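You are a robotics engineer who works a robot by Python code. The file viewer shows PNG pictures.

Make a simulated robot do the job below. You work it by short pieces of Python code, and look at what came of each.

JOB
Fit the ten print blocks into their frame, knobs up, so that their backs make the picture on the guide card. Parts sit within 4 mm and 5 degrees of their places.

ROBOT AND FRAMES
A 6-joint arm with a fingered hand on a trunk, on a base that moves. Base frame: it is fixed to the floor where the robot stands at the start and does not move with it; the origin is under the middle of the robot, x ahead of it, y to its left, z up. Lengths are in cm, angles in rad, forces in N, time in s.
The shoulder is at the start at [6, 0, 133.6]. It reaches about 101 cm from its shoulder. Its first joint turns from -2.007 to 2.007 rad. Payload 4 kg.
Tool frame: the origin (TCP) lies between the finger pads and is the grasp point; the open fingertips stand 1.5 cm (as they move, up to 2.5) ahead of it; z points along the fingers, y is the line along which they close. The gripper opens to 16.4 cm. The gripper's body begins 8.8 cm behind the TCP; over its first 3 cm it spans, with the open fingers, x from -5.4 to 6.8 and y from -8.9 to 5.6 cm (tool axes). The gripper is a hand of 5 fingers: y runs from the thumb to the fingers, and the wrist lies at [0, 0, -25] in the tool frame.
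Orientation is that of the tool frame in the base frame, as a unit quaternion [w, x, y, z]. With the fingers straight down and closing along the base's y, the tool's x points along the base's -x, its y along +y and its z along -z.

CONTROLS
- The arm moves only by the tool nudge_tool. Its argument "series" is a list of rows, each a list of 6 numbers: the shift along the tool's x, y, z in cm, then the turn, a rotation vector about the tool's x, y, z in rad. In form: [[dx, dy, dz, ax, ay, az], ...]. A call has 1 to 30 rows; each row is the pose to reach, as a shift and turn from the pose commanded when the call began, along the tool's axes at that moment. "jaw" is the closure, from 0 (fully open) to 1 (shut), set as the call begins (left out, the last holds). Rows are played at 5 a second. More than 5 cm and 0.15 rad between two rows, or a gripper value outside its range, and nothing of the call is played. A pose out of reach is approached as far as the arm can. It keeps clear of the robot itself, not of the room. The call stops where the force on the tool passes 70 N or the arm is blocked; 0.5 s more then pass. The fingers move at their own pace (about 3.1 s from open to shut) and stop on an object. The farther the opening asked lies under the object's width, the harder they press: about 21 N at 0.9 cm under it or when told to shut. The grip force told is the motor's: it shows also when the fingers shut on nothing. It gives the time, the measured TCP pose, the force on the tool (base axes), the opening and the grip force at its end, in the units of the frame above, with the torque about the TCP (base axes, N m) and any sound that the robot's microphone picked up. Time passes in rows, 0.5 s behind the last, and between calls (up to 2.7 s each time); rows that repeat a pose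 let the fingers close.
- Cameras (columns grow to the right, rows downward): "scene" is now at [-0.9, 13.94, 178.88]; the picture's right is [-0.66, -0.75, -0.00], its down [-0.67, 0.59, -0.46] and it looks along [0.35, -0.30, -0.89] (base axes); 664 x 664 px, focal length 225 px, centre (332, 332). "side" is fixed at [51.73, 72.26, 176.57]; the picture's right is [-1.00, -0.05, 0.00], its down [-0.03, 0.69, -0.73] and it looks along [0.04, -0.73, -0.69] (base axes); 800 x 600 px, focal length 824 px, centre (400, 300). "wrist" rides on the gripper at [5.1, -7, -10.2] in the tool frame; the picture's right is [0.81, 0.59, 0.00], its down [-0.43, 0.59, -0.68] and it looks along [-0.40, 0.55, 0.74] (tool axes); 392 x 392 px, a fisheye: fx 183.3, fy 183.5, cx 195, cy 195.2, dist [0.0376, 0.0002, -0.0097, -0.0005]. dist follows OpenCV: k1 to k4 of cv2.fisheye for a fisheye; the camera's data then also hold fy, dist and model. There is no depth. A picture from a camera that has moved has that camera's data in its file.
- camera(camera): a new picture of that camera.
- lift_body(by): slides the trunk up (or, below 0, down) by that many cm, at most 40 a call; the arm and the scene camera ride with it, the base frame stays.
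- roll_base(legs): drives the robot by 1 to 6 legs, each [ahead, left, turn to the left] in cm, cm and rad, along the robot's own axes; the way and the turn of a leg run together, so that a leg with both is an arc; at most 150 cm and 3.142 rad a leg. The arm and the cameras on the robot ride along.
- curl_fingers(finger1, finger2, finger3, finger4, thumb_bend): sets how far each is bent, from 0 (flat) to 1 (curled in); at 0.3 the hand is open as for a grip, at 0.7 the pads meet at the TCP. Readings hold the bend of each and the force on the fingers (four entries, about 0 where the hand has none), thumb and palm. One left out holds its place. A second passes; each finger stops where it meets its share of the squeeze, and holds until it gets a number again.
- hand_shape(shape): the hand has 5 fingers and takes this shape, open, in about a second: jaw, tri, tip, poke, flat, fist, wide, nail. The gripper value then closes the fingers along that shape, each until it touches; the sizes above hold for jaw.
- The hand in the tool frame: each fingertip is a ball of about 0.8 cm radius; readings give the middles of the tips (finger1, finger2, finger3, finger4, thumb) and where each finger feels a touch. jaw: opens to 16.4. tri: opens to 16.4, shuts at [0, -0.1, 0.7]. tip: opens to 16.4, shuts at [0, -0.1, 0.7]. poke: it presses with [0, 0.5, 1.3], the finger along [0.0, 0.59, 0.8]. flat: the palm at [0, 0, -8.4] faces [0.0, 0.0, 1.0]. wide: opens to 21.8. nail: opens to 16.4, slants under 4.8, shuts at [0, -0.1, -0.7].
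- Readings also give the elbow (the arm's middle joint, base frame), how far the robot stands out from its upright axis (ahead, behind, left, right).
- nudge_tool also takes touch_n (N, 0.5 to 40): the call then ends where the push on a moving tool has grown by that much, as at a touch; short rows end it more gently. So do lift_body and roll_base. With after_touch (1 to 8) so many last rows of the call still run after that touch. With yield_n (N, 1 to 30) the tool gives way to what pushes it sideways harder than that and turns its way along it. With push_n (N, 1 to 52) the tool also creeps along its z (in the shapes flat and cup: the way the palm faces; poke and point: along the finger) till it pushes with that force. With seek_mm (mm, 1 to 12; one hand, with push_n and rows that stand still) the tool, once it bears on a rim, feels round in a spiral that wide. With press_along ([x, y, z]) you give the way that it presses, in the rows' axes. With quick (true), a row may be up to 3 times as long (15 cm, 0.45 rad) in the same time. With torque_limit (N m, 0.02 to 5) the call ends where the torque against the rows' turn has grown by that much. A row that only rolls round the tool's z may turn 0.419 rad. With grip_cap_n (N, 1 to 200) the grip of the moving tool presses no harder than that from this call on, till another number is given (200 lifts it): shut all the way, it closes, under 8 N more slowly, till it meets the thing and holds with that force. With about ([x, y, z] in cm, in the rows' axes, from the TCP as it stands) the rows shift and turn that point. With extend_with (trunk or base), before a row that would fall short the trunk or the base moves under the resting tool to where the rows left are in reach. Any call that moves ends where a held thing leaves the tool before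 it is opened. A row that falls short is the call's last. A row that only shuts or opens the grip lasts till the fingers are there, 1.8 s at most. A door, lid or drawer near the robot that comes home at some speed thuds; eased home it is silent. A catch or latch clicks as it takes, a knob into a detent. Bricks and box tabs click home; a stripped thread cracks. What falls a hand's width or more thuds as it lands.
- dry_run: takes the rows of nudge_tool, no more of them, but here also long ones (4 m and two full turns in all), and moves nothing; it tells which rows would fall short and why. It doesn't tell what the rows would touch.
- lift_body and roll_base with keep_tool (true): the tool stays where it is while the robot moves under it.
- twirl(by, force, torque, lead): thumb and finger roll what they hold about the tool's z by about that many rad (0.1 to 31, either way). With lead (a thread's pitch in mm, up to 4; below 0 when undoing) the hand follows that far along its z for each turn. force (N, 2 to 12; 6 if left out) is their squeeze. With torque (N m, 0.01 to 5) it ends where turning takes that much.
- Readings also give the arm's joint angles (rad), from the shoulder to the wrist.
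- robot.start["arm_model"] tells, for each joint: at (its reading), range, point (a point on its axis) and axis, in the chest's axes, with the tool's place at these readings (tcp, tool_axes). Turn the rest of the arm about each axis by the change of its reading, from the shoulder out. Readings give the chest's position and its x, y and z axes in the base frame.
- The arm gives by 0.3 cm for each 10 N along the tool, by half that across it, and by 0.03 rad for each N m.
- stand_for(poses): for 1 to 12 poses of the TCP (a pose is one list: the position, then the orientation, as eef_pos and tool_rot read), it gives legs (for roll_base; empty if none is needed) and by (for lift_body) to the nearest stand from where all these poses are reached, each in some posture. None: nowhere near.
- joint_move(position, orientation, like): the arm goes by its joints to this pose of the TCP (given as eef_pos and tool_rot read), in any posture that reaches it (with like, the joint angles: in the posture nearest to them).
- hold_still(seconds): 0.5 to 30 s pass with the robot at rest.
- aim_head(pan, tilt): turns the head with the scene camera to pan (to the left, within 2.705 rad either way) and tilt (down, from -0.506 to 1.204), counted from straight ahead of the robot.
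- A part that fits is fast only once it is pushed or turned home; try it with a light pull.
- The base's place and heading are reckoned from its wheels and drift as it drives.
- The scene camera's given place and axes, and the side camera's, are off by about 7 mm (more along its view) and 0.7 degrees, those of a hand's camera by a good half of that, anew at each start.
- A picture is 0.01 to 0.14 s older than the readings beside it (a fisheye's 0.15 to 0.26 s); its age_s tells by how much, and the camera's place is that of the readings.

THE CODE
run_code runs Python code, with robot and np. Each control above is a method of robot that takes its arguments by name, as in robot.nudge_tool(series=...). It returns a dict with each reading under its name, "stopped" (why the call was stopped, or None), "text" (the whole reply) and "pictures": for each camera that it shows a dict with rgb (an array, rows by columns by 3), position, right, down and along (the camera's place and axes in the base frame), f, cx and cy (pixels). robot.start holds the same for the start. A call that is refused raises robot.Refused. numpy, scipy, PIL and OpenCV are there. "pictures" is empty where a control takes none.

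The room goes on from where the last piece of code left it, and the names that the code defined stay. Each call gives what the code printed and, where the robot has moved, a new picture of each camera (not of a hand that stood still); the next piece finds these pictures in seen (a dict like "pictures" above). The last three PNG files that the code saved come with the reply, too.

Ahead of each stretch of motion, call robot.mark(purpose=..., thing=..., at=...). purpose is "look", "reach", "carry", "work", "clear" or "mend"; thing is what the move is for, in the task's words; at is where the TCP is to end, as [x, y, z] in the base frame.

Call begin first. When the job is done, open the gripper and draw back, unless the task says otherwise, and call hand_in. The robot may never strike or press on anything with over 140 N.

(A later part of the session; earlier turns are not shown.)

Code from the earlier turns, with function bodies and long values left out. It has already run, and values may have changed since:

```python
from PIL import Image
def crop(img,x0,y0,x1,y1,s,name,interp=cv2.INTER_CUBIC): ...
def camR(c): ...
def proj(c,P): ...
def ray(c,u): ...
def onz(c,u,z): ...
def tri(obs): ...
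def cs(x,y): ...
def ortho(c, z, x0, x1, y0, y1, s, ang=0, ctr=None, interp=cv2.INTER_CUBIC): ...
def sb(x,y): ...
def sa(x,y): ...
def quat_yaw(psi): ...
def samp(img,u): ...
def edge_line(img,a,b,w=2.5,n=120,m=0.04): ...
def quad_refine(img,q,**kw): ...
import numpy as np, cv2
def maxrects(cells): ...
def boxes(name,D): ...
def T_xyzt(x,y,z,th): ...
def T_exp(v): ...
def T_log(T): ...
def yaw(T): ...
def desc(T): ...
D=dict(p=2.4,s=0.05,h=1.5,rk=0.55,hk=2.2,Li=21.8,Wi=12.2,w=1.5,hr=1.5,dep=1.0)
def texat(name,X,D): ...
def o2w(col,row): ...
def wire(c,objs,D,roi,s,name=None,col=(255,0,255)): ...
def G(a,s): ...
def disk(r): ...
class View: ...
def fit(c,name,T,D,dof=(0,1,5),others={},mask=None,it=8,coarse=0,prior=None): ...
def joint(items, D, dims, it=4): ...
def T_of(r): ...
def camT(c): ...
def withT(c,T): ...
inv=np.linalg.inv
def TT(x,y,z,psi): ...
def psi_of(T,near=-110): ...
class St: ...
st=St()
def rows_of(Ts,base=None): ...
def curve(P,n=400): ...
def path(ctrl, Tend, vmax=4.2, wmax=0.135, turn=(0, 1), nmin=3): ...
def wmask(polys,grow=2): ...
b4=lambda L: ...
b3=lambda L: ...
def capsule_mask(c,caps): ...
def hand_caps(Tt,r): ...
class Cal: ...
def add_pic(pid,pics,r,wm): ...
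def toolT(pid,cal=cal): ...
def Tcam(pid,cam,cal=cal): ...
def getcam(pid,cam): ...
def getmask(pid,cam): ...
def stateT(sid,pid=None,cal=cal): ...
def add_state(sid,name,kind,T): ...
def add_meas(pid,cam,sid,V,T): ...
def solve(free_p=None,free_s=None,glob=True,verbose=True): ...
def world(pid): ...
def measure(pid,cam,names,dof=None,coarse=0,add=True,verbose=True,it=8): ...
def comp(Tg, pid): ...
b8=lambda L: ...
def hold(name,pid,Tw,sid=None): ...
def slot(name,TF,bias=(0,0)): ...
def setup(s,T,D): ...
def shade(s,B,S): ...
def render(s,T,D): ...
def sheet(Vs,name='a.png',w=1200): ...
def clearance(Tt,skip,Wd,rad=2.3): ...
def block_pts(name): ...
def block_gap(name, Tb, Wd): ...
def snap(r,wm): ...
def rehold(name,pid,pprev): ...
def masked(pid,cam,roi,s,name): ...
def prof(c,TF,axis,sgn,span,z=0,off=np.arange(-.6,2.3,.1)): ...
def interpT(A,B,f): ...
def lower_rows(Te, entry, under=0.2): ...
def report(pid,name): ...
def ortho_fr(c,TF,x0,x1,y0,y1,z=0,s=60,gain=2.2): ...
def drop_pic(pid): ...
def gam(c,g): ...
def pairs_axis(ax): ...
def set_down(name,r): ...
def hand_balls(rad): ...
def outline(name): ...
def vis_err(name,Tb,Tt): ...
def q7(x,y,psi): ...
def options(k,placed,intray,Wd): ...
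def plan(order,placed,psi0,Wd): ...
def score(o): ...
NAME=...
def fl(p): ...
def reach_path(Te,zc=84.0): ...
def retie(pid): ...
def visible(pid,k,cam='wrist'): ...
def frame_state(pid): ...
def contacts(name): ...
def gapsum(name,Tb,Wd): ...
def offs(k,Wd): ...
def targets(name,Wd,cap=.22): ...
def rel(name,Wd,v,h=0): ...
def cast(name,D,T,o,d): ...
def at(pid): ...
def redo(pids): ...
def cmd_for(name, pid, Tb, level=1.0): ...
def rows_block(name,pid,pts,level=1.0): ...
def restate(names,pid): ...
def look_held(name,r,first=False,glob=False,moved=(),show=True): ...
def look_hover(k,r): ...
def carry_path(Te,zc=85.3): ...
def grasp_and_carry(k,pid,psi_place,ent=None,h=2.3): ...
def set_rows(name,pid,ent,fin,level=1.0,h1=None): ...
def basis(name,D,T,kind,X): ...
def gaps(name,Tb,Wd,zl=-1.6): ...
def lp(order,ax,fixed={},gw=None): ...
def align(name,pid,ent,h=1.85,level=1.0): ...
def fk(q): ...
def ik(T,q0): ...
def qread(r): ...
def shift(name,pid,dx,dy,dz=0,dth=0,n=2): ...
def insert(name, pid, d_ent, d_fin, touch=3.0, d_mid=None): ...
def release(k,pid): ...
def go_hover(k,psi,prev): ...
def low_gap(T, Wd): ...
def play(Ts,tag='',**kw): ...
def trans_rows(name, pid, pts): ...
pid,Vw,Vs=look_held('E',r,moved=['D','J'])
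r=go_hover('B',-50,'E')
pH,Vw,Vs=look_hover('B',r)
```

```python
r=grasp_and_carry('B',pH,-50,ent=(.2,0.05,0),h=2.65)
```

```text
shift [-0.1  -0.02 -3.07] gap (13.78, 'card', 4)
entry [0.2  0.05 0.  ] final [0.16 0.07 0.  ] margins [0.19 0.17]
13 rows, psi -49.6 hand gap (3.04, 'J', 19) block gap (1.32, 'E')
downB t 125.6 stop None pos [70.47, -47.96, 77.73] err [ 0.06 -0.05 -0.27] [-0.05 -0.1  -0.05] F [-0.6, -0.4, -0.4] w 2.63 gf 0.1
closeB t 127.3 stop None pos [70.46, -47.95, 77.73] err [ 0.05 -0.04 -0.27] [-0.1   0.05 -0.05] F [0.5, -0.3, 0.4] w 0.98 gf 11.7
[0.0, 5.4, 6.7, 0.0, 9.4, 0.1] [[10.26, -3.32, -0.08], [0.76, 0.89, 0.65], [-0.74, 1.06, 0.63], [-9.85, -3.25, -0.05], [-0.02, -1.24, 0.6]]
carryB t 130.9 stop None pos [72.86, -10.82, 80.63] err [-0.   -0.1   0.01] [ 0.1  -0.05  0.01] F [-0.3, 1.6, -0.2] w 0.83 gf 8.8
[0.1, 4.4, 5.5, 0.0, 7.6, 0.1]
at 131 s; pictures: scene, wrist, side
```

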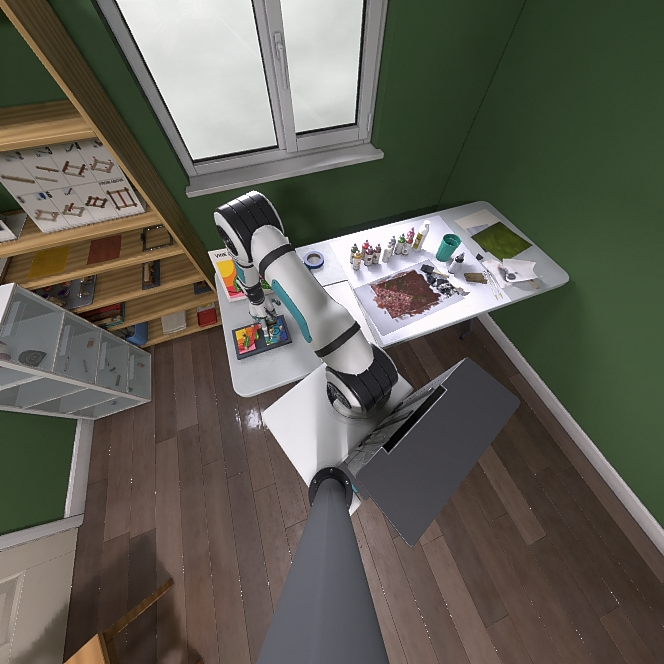

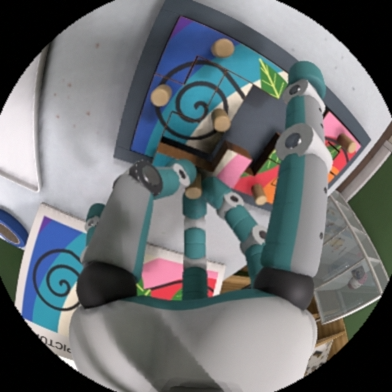

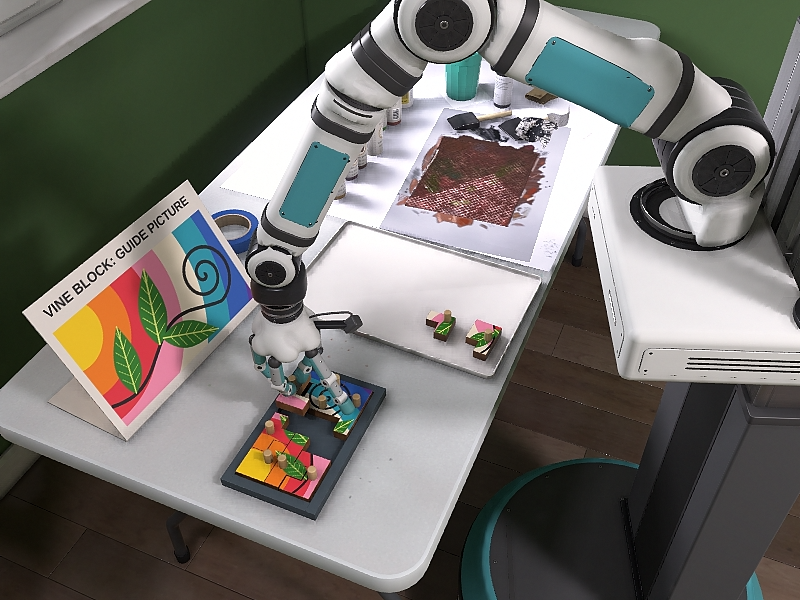

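```python
pid,Vw,Vs=look_held('B',r,first=True); print(r['joint angles'],targets('B',world(pid)))
```

```text
chi [('w', 'Bh35', 0.8), ('w', 'FR0', 0.6), ('w', 'Cs34', 1.3), ('w', 'Gs34', 0.7), ('w', 'Js34', 0.6), ('w', 'Ds34', 0.6), ('w', 'Es34', 0.3), ('s', 'FR0', 0.4), ('s', 'As34', 0.4), ('s', 'Cs34', 0.5), ('s', 'Hs34', 0.4), ('s', 'Gs34', 0.6), ('s', 'Js34', 0.6), ('s', 'Ds34', 0.4), ('s', 'Es34', 0.4), ('s', 'Bh35', 1.2)] noise [ 0.202  0.101  0.012  0.001 -0.     0.001]
tool [ 72.87 -10.66  80.4  130.26  -0.15  -0.03] cmd [ 72.86 -10.72  80.62 130.44   0.     0.  ]
in tool [  -0.03    0.04    1.82 -119.4    -0.43   -0.62] vs slot [ 0.22 -0.04  2.41 -0.09  0.67  0.2 ]
wrist only [ 0.25 -0.05  2.42  0.12  0.87  0.33] sd [0.013 0.012 0.021 0.005 0.005 0.003] n 2678 969 frame [  70.19   -4.3    75.72 -110.25    0.     -0.  ]
gaps {'L:C': 0.4, 'far:W': 0.12, 'R:E': 0.07, 'near:E': 0.21, 'R:D': -0.01}
   A vs slot [-0.04  0.09 -0.11]
   C vs slot [-0.09  0.08 -0.06]
   H vs slot [-0.01  0.12 -0.49]
   G vs slot [-0.1   0.06 -0.06]
   J vs slot [ 0.08 -0.08 -0.15]
   D vs slot [ 0.07 -0.18 -0.33]
   E vs slot [ 0.16 -0.16 -0.11]
[-0.021, 0.979, 0.0, 1.703, 0.009, 0.456, -0.693] (array([ 0.00117815, -0.08685974, -0.        ]), array([0.16, 0.07, 0.  ]), array([0.19305584, 0.16685974]))
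at 131 s; pictures: a.png
```

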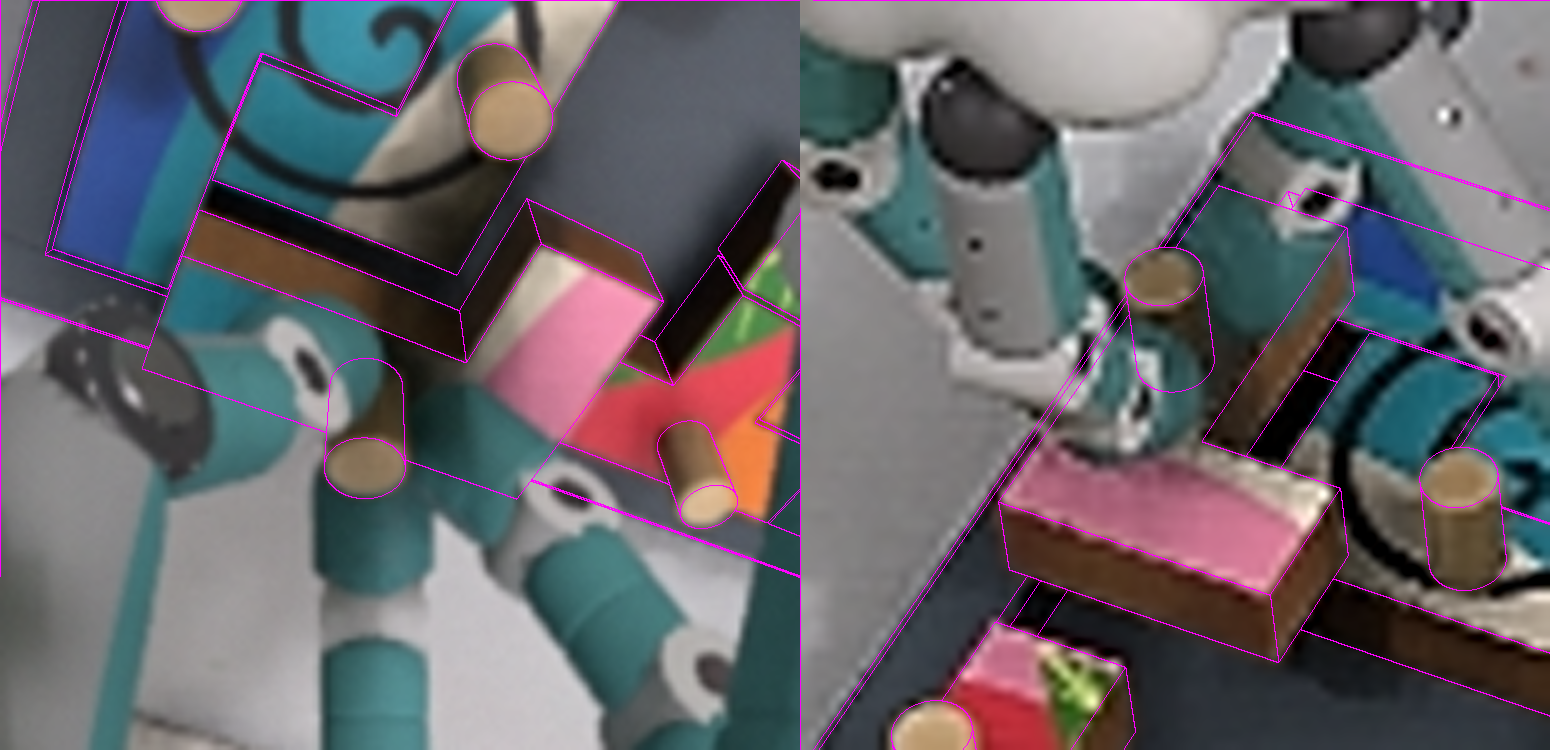

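```python
Ts=trans_rows('B',pid,[(-.03,-.07,2.15),(-.03,-.07,1.85),(-.03,-.07,1.6),(-.03,-.08,1.35),(-.03,-.1,1.1),(-.03,-.1,.8),(.08,-.03,.48),(.3,.13,.27),(.3,.13,.14),(.3,.13,.02)])
print(low_gap(toolT(pid)@T_exp(np.r_[0,0,2.4,0,0,0]),world(pid)))
r=play(Ts,'insertB',touch_n=3.5)
```

```text
[0.45, 2.54]
insertB t 132.8 stop stopped in row 7: the force on the tool changed by as much as was asked; the commanded pose now lies on the row's line, as far along as the tool got pos [72.88, -10.53, 79.22] err [0. 0. 0.] [0. 0. 0.] F [0.1, 0.5, -0.2] w 0.94 gf 12.0
at 133 s; pictures: scene, wrist, side
```

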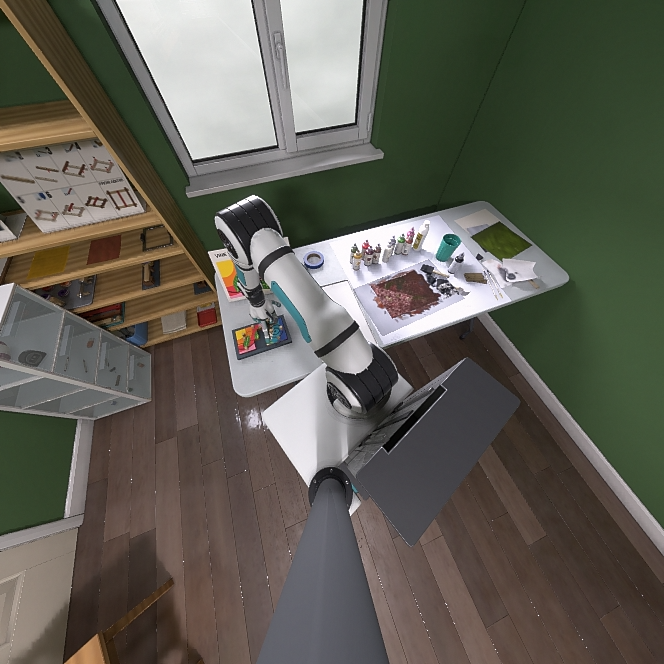

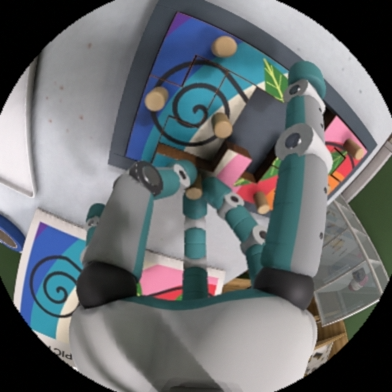

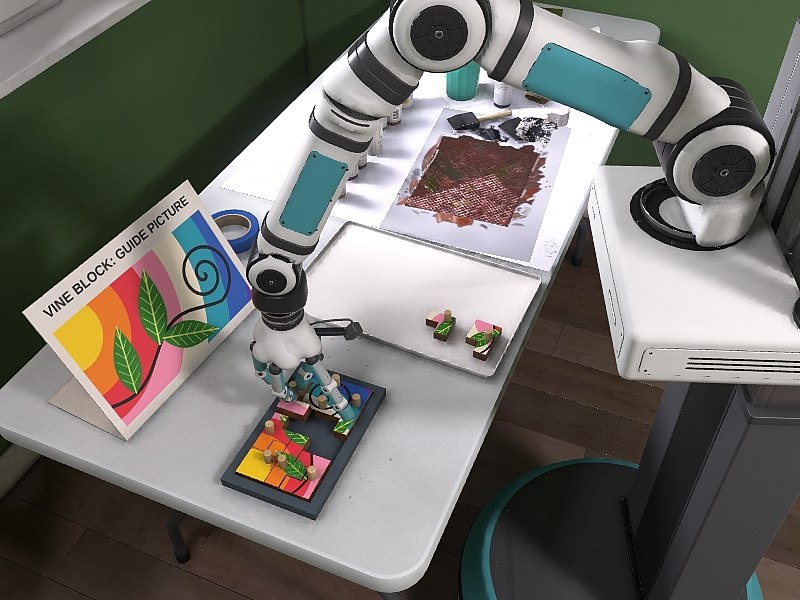

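```python
pid,Vw,Vs=look_held('B',r,moved=['D','E'])
```

```text
chi [('w', 'Bh36', 0.8), ('w', 'FR0', 0.5), ('w', 'Cs34', 1.4), ('w', 'Gs34', 0.6), ('w', 'Js34', 0.6), ('w', 'Ds36', 0.6), ('w', 'Es36', 0.5), ('s', 'FR0', 0.4), ('s', 'As34', 0.5), ('s', 'Cs34', 0.5), ('s', 'Hs34', 0.4), ('s', 'Gs34', 0.6), ('s', 'Js34', 0.5), ('s', 'Ds36', 0.8), ('s', 'Es36', 0.5), ('s', 'Bh36', 0.8)] noise [-0.058  0.009  0.145  0.003  0.001  0.001]
tool [ 72.89 -10.55  79.18 130.23  -0.1   -0.12] cmd [ 72.88 -10.53  79.22 130.46   0.05   0.1 ]
in tool [  -0.01    0.04    1.8  -119.51    0.2     0.95] vs slot [ 0.11 -0.07  1.21 -0.01 -1.07  0.35]
wrist only [ 0.12 -0.07  1.26  0.11 -0.91  0.42] sd [0.013 0.013 0.023 0.005 0.005 0.003] n 2679 949 frame [  70.19   -4.3    75.72 -110.25    0.     -0.  ]
gaps {'L:C': 0.33, 'far:W': 0.16, 'R:E': 0.12, 'near:E': 0.17, 'R:D': 0.06}
   A vs slot [-0.04  0.09 -0.11]
   C vs slot [-0.09  0.08 -0.06]
   H vs slot [-0.01  0.12 -0.49]
   G vs slot [-0.1   0.06 -0.06]
   J vs slot [ 0.08 -0.08 -0.15]
   D vs slot [ 0.08 -0.18 -0.35]
   E vs slot [ 0.16 -0.16 -0.19]
at 133 s; pictures: a.png
```

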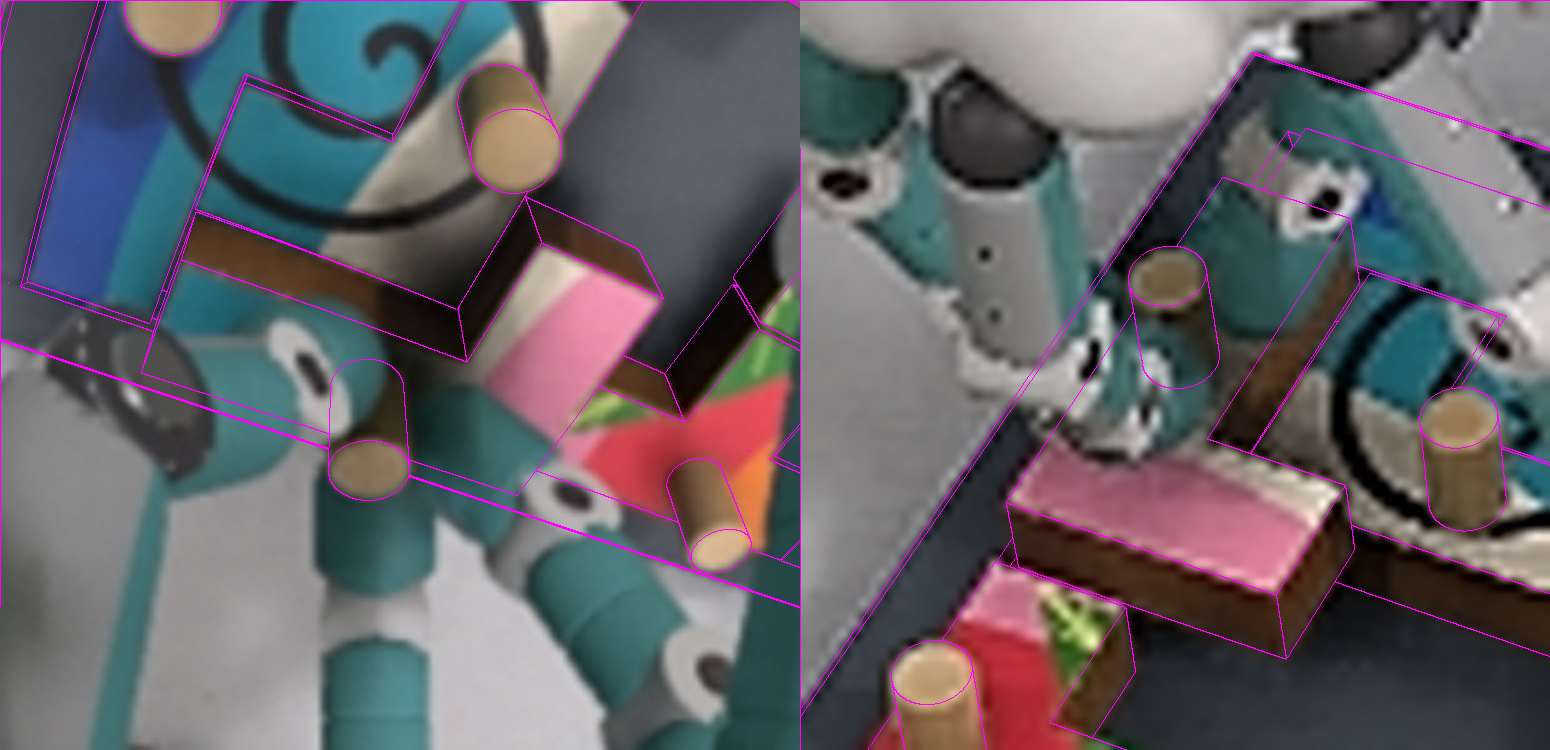

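```python
Wd=world(pid)
print(desc(inv(slot('B',Wd['FR']))@Wd['B']))
print('clear',clearance(toolT(pid),'B',Wd,1.3))
cs_=getcam(pid,'side')
b=ortho_fr(cs_,Wd['FR'],-13.5,13.5,-8,8,s=40,gain=1.3)
Image.fromarray(b).save('b.png')
cw=getcam(pid,'wrist')
a=wire(cw,Wd,D,(120,100,280,250),6)
Image.fromarray(a).save('a.png')
im=Image.fromarray(seen['wrist']['rgb']).crop((100,80,300,270)).resize((1200,1140),Image.LANCZOS); im.save('c.png')
```

```text
[ 0.11 -0.07  1.21 -0.01 -1.07  0.35]
clear (2.78, 'J', 19)
at 133 s; pictures: b.png, a.png, c.png
```

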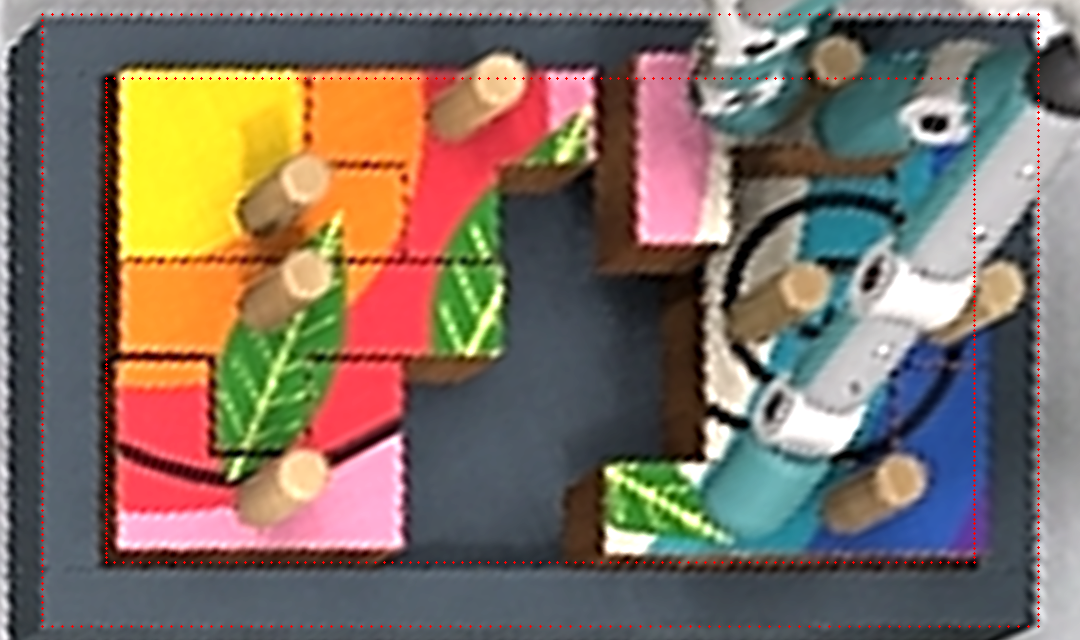

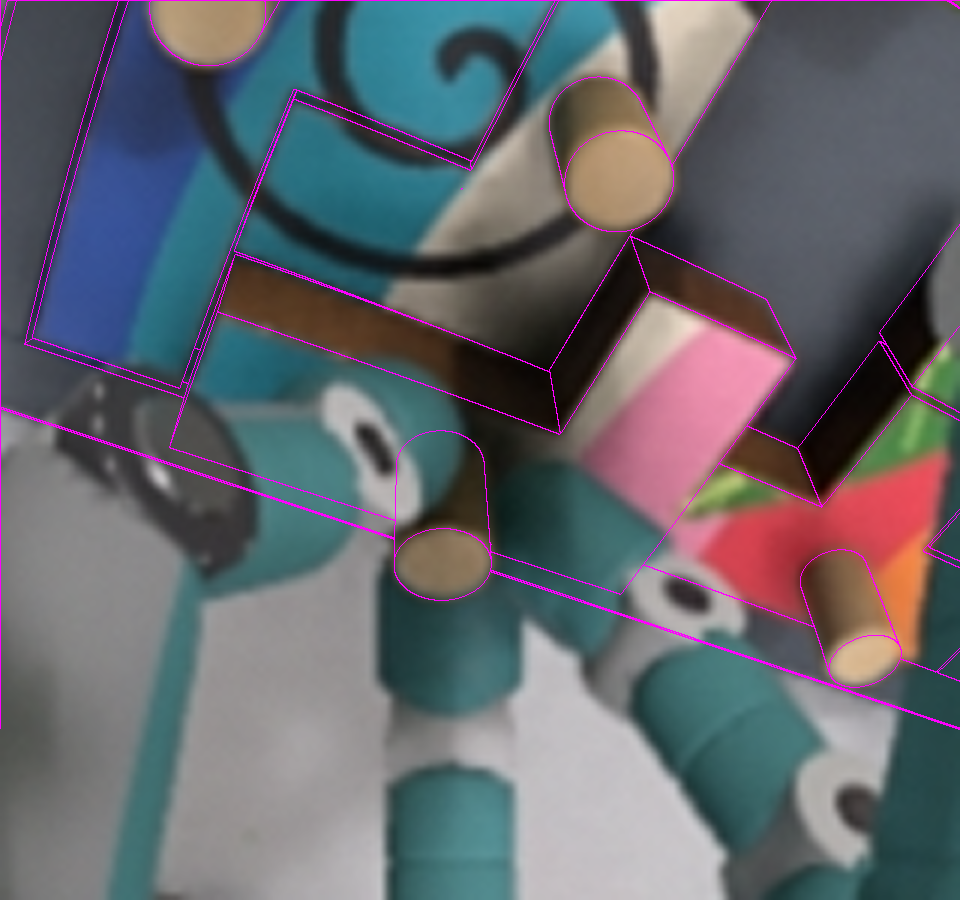

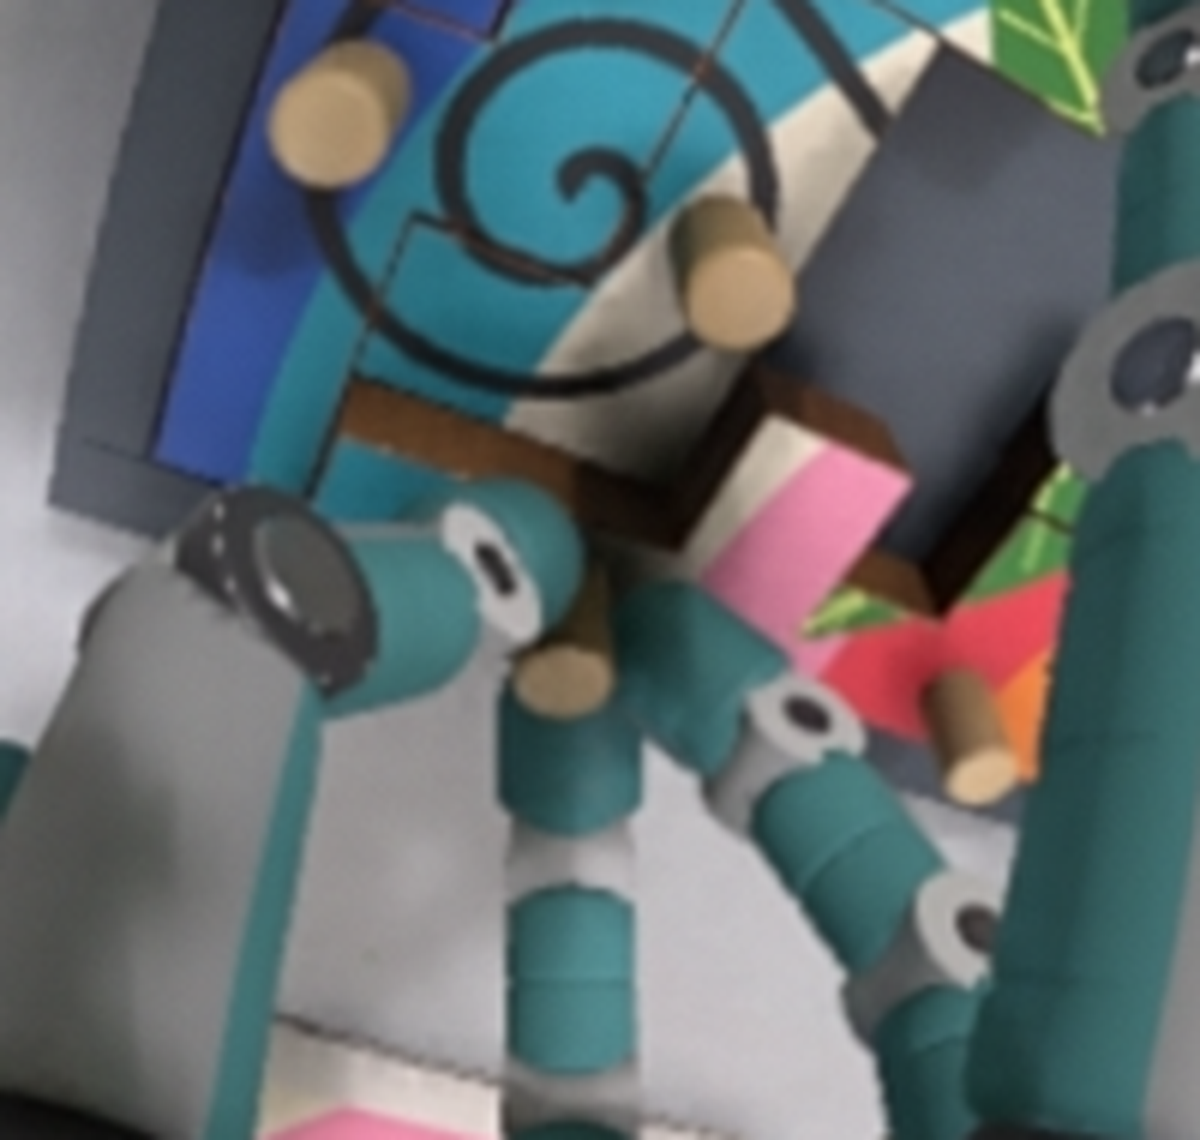

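```python
Ts=trans_rows('B',pid,[(0.0,-0.13,1.22),(0.0,-0.13,1.08),(0.0,-0.13,.9),(0.02,-0.1,.65),(0.1,-0.02,.42),(0.24,0.1,.25),(0.28,0.13,.13),(0.26,0.11,.02)])
robot.mark(purpose='mend',thing=NAME['B'],at=fl(Ts[-1][:3,3]))
r=play(Ts,'insertB2',touch_n=3.5)
print(r['stopped'],r['force'],r['ft_torque'],r['eef_pos'],r['finger forces'])
```

```text
insertB2 t 134.8 stop None pos [72.98, -10.73, 77.96] err [-0.04 -0.02 -0.07] [0.15 0.06 0.  ] F [-1.3, 0.3, 0.5] w 0.94 gf 11.6
None [-1.3, 0.3, 0.5] [-0.04, 0.04, 0.0] [72.98, -10.73, 77.96] [0.0, 6.7, 7.1, 0.0, 10.9, 0.0]
at 135 s; pictures: scene, wrist, side
```

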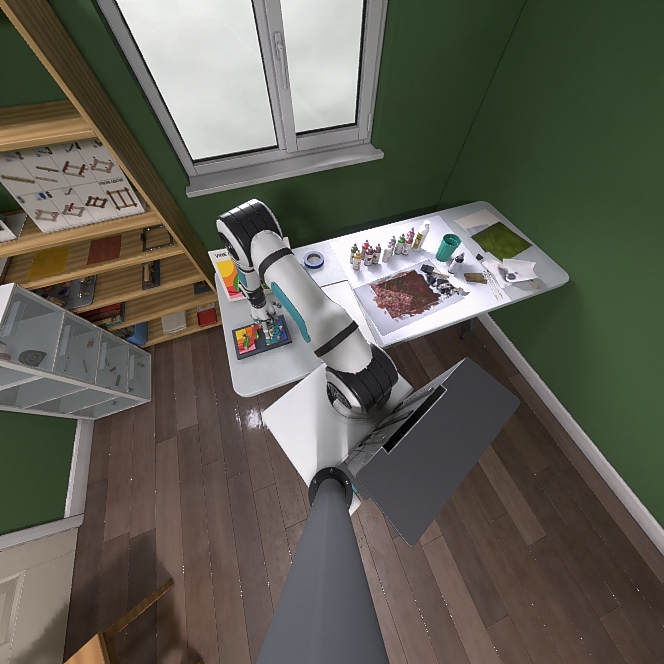

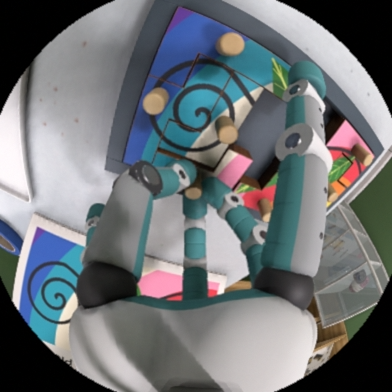

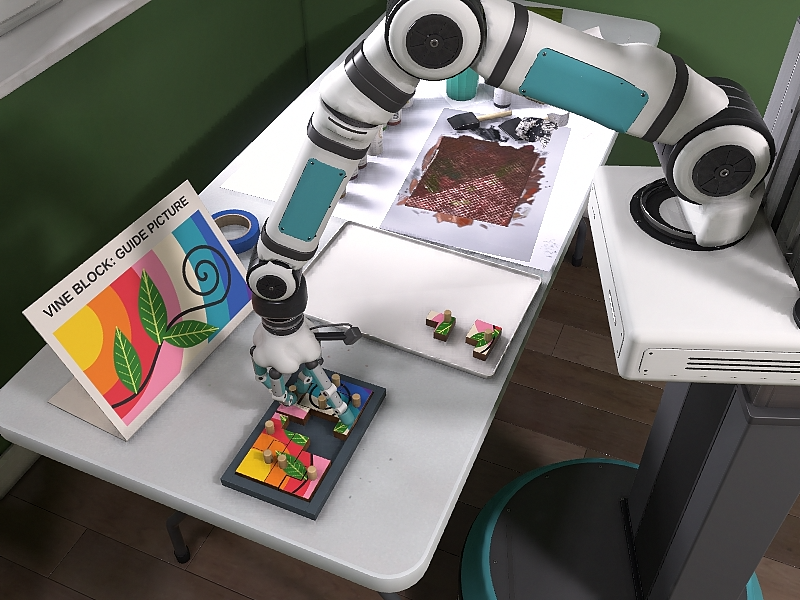

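```python
pid,Vw,Vs=look_held('B',r,moved=['D','E'])
```

```text
chi [('w', 'Bh37', 0.3), ('w', 'FR0', 0.4), ('w', 'Cs34', 1.5), ('w', 'Hs34', 0.9), ('w', 'Gs34', 1.1), ('w', 'Js34', 0.6), ('w', 'Ds37', 0.6), ('w', 'Es37', 0.4), ('s', 'FR0', 0.4), ('s', 'As34', 0.4), ('s', 'Cs34', 0.5), ('s', 'Hs34', 0.5), ('s', 'Gs34', 0.6), ('s', 'Js34', 0.6), ('s', 'Ds37', 0.6), ('s', 'Es37', 0.5), ('s', 'Bh37', 0.6)] noise [-0.088  0.027  0.019  0.001 -0.     0.001]
tool [ 73.   -10.69  78.06 130.23   0.05  -0.02] cmd [ 73.02 -10.71  78.03 130.46   0.05   0.1 ]
in tool [   0.      0.09    1.87 -119.64   -1.11   -0.23] vs slot [0.15 0.09 0.02 0.12 0.74 0.8 ]
wrist only [0.15 0.09 0.02 0.23 0.9  0.9 ] sd [0.013 0.013 0.024 0.005 0.005 0.003] n 2227 857 frame [  70.19   -4.3    75.72 -110.25    0.     -0.  ]
gaps {'L:C': 0.32, 'far:W': 0.01, 'R:E': 0.13, 'near:E': 0.31, 'R:D': 0.07}
   A vs slot [-0.04  0.09 -0.11]
   C vs slot [-0.09  0.08 -0.06]
   H vs slot [-0.01  0.12 -0.49]
   G vs slot [-0.1   0.06 -0.06]
   J vs slot [ 0.08 -0.08 -0.15]
   D vs slot [ 0.07 -0.19 -0.46]
   E vs slot [ 0.16 -0.16 -0.33]
at 135 s; pictures: a.png
```

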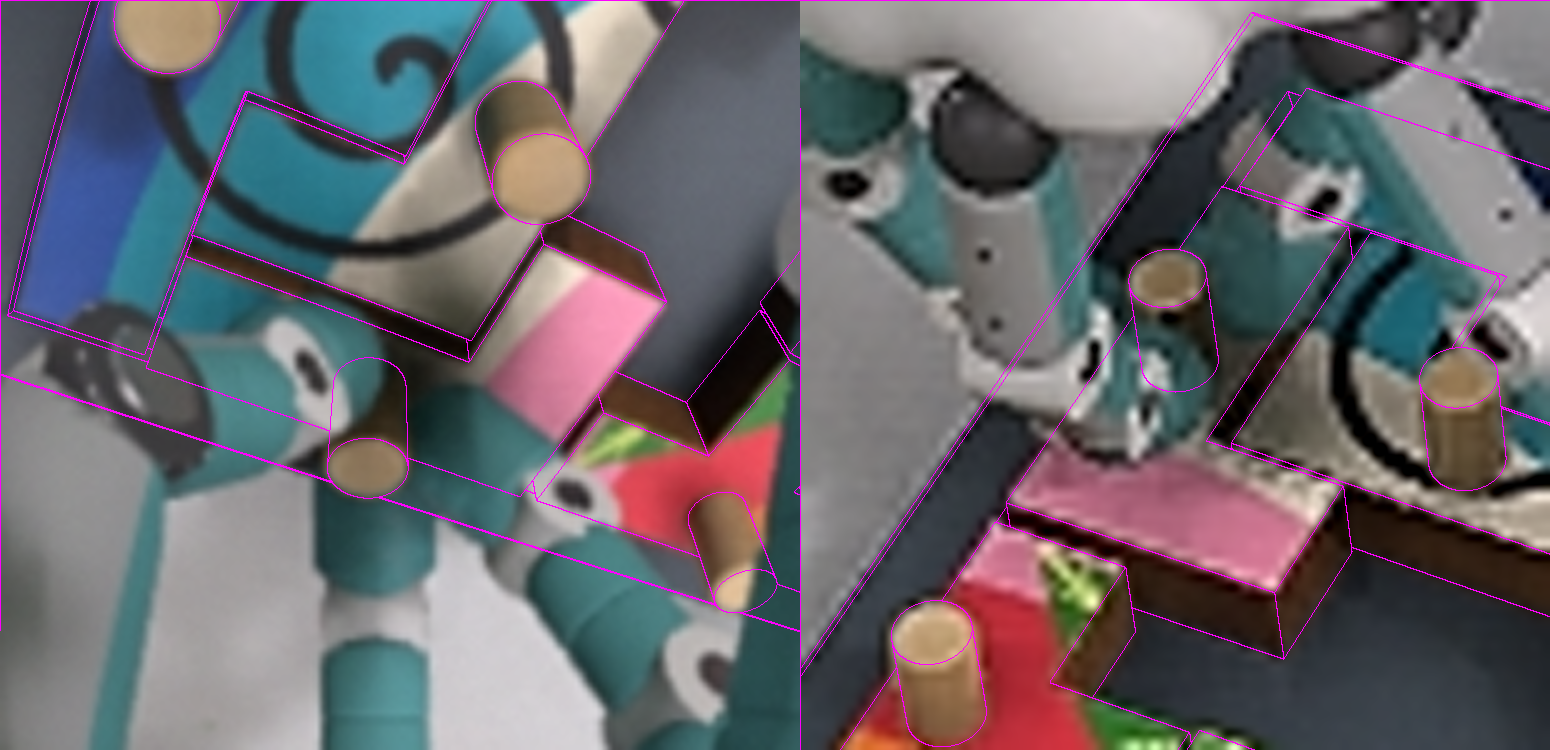

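```python
release('B',pid); st.off_tray=np.array([.05,.15,.1]); r=go_hover('F',-111,'B')
```

```text
openB t 136.3 stop None pos [72.99, -10.74, 77.97] err [-0.03 -0.03 -0.06] [0. 0. 0.] F [1.0, -0.6, -1.0] w 2.26 gf 0.1
11 rows; least gap (2.11, 'F', 5)
hoverF t 139.7 stop None pos [49.33, -29.1, 81.13] err [ 0.22 -0.15  0.06] [0.19 0.13 0.48] F [0.3, -0.2, 0.4] w 2.71 gf 0.1
[0.531, 0.775, 0.0, 2.302, 0.021, 0.066, -0.195]
at 140 s; pictures: scene, wrist, side
```

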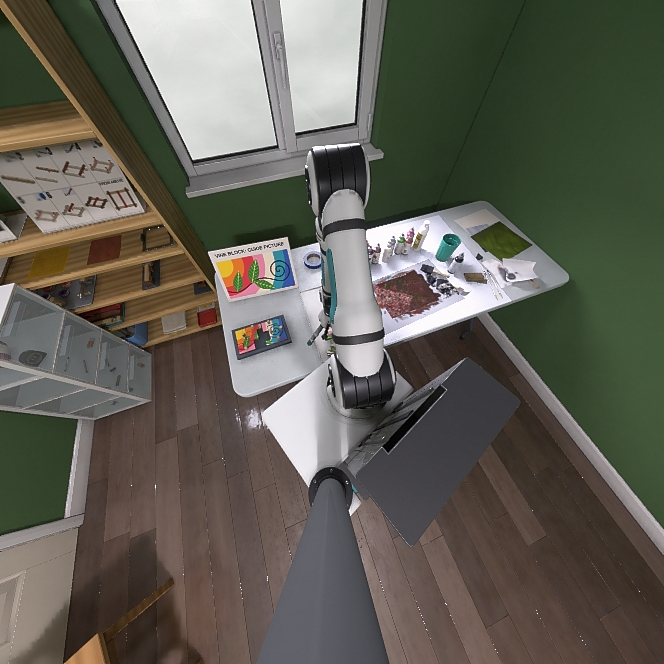

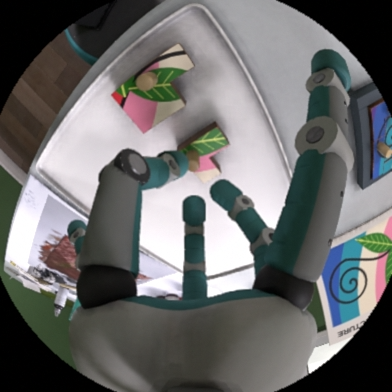

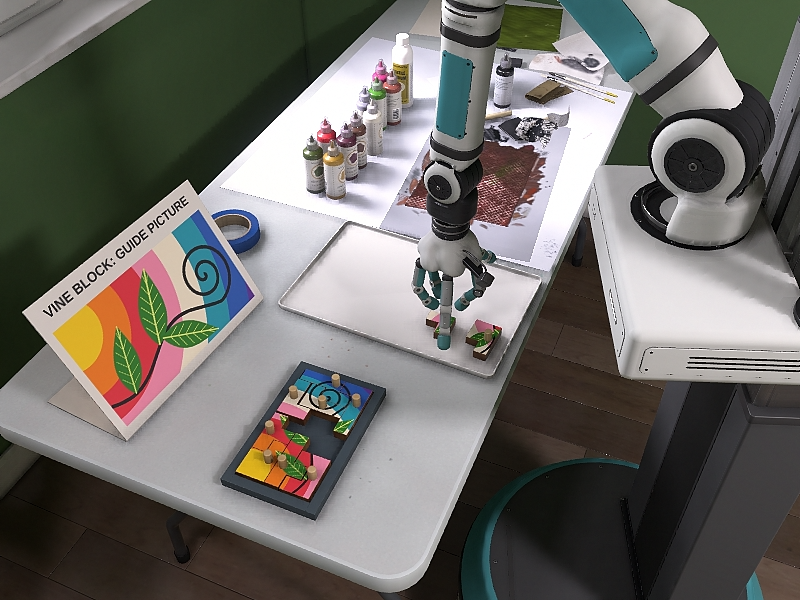

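```python
pH,Vw,Vs=look_hover('F',r); print(targets('F',world(pH)))
```

```text
38 side FR [  70.17   -4.3    75.72 -110.28    0.      0.  ] d [-0.01 -0.    0.  ] -0.03 rms 2.6 n 9572
38 side A [  75.03    1.63   76.17 -110.32    0.      0.  ] d [-0. -0.  0.] 0.04 rms 3.7 n 1714
38 side B [  73.04  -10.63   76.17 -110.25    0.      0.  ] d [-0.02  0.    0.  ] -0.12 rms 3.9 n 1466
38 side C [  75.63   -3.63   76.17 -110.29    0.      0.  ] d [0.   0.01 0.  ] 0.02 rms 3.7 n 1363
38 side D [  66.67  -13.31   76.17 -110.72    0.      0.  ] d [ 0.01 -0.    0.  ] -0.02 rms 3.4 n 1441
38 side E [  68.33   -8.9    76.17 -110.39    0.      0.  ] d [-0. -0.  0.] 0.19 rms 4.3 n 1423
38 side G [  68.27    4.19   76.17 -110.28    0.      0.  ] d [-0. -0.  0.] 0.04 rms 3.5 n 1964
38 side H [  72.8     2.42   76.17 -110.72    0.      0.  ] d [ 0.   -0.01  0.  ] 0.02 rms 3.9 n 1904
38 side I [ 42.23 -24.9   75.72  65.32   0.     0.  ] d [0.01 0.   0.  ] 0.08 rms 3.2 n 1413
38 side J [  63.09   -9.42   76.17 -110.43    0.      0.  ] d [-0.    0.01  0.  ] -0.03 rms 3.4 n 1681
38 wrist F [ 49.18 -29.07  75.72 -20.82   0.     0.  ] d [0.12 0.03 0.  ] -0.02 rms 2.6 n 2109
38 wrist I [ 42.3  -24.82  75.72  65.27   0.     0.  ] d [0.08 0.08 0.  ] 0.03 rms 2.8 n 4696
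chi [('s', 'FR0', 0.6), ('s', 'I0', 0.6), ('w', 'F0', 0.8), ('w', 'I0', 0.8), ('s', 'As38', 0.4), ('s', 'Cs38', 0.3), ('s', 'Hs38', 0.4), ('s', 'Gs38', 0.6), ('s', 'Js38', 0.3), ('s', 'Ds38', 0.3), ('s', 'Es38', 0.2), ('s', 'Bs38', 0.3)] noise [-0.091 -0.063  0.028  0.    -0.    -0.001]
tool [ 49.13 -29.12  81.07  69.42  -0.27  -0.06] cmd [ 49.11 -28.95  81.07  69.     0.     0.  ] F [ 49.06 -29.1   75.72 -20.8    0.    -0.  ]
   A vs slot [-0.04  0.09 -0.09]
   C vs slot [-0.1   0.07 -0.05]
   H vs slot [-0.01  0.12 -0.49]
   G vs slot [-0.1   0.06 -0.06]
   J vs slot [ 0.07 -0.08 -0.16]
   D vs slot [ 0.07 -0.18 -0.47]
   E vs slot [ 0.16 -0.15 -0.16]
   B vs slot [ 0.16  0.06 -0.07]
(array([ 0.07574603, -0.05351303, -0.        ]), array([0.2 , 0.15, 0.  ]), array([0.17888218, 0.22      ]))
at 140 s; pictures: a.png
```

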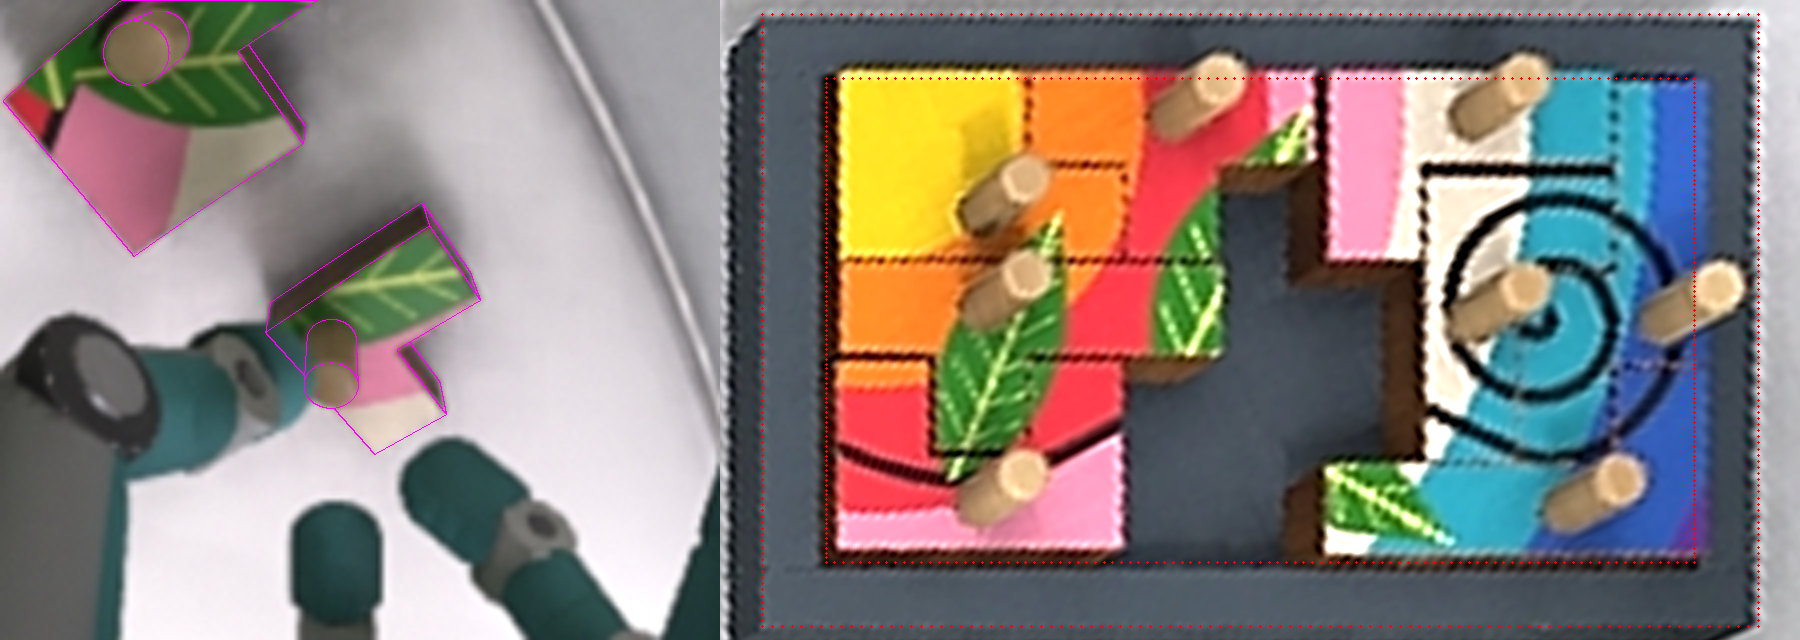

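```python
r=grasp_and_carry('F',pH,-200,ent=(0.07,-0.45,0),h=2.5)
```

```text
shift [-0.14  0.04 -3.43] gap (2.93, 'I', 13)
entry [ 0.07 -0.45  0.  ] final [0.2  0.15 0.  ] margins [0.18 0.22]
15 rows, psi -200.5 hand gap (2.58, 'C', 19) block gap (0.73, 'E')
downF t 140.9 stop None pos [48.93, -29.06, 77.64] err [-0.04 -0.15 -0.01] [0.12 0.22 0.48] F [-0.2, -0.4, 0.7] w 2.71 gf 0.0
closeF t 142.6 stop None pos [48.95, -29.05, 77.65] err [-0.02 -0.14  0.  ] [0.09 0.06 0.48] F [-0.1, -0.4, -0.5] w 0.95 gf 11.8
[0.0, 6.1, 6.5, 0.0, 9.8, 0.0] [[10.13, -3.28, -0.18], [0.72, 0.84, 0.72], [-0.66, 1.03, 0.67], [-10.24, -3.21, -0.17], [0.03, -1.26, 0.55]]
carryF t 146.6 stop None pos [69.67, -3.98, 80.38] err [-0.17  0.11 -0.09] [0.25 0.07 0.65] F [1.1, 0.1, 0.8] w 0.96 gf 11.7
[0.0, 6.4, 6.8, 0.0, 9.8, 0.0]
at 147 s; pictures: scene, wrist, side
```

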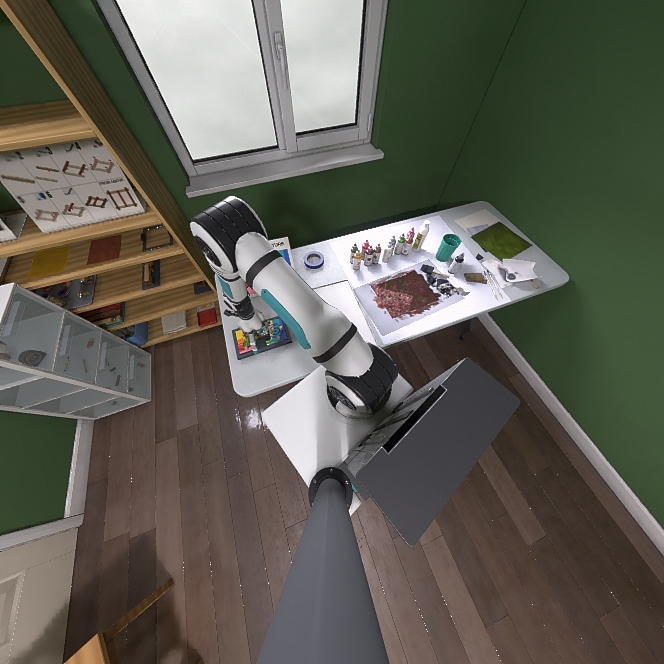

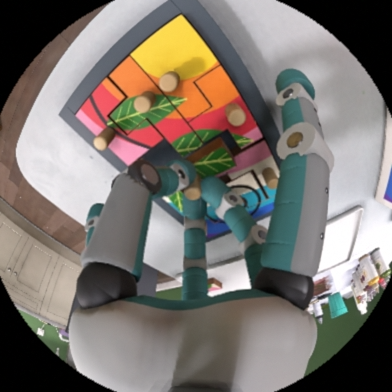

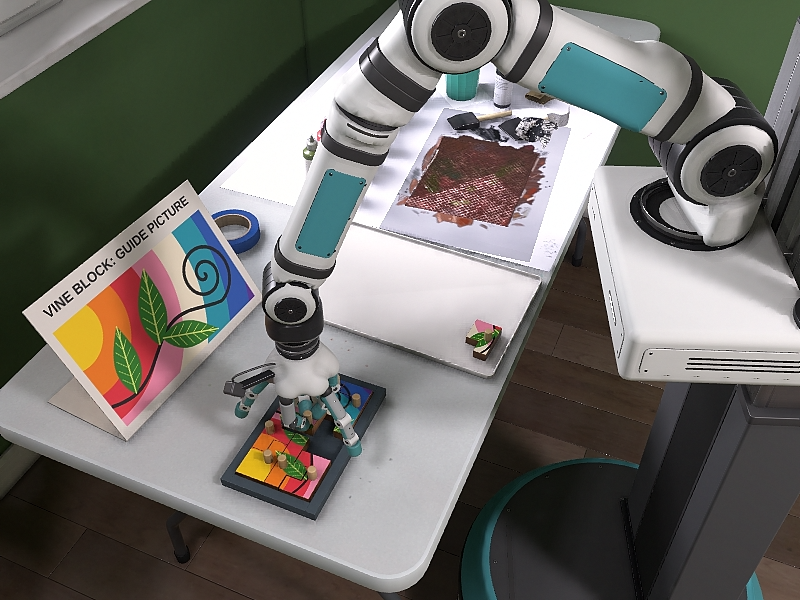

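```python
pid,Vw,Vs=look_held('F',r,first=True)
```

```text
chi [('w', 'Fh39', 0.0), ('w', 'FR0', 0.4), ('w', 'As38', 0.2), ('w', 'Cs38', 0.5), ('w', 'Hs38', 0.3), ('w', 'Gs38', 0.8), ('w', 'Es38', 0.8), ('w', 'Bs38', 1.1), ('s', 'FR0', 0.4), ('s', 'As38', 0.5), ('s', 'Cs38', 0.4), ('s', 'Hs38', 0.3), ('s', 'Gs38', 0.6), ('s', 'Js38', 0.7)] noise [ 0.121 -0.073 -0.014 -0.     0.     0.001]
tool [ 69.81  -3.79  80.4  -19.95  -0.2    0.33] cmd [ 69.84  -4.09  80.47 -20.46   0.     0.  ]
in tool [-0.05  0.03  1.71 90.48  0.01  1.06] vs slot [-0.32 -0.6   2.52 -0.18  1.3   0.31]
wrist only [-0.33 -0.6   2.52 -0.19  1.31  0.34] sd [0.021 0.014 0.036 0.007 0.007 0.004] n 1632 0 frame [  70.19   -4.3    75.72 -110.25    0.     -0.  ]
gaps {'R:E': 0.63, 'far:B': 0.78, 'L:H': -0.25, 'R:B': 0.61, 'L:C': -0.15, 'far:C': 0.78}
   A vs slot [-0.04  0.09 -0.09]
   C vs slot [-0.1   0.07 -0.05]
   H vs slot [-0.01  0.12 -0.49]
   G vs slot [-0.1   0.06 -0.06]
   J vs slot [ 0.07 -0.08 -0.16]
   D vs slot [ 0.07 -0.18 -0.47]
   E vs slot [ 0.16 -0.15 -0.16]
   B vs slot [ 0.16  0.06 -0.07]
at 147 s; pictures: a.png
```

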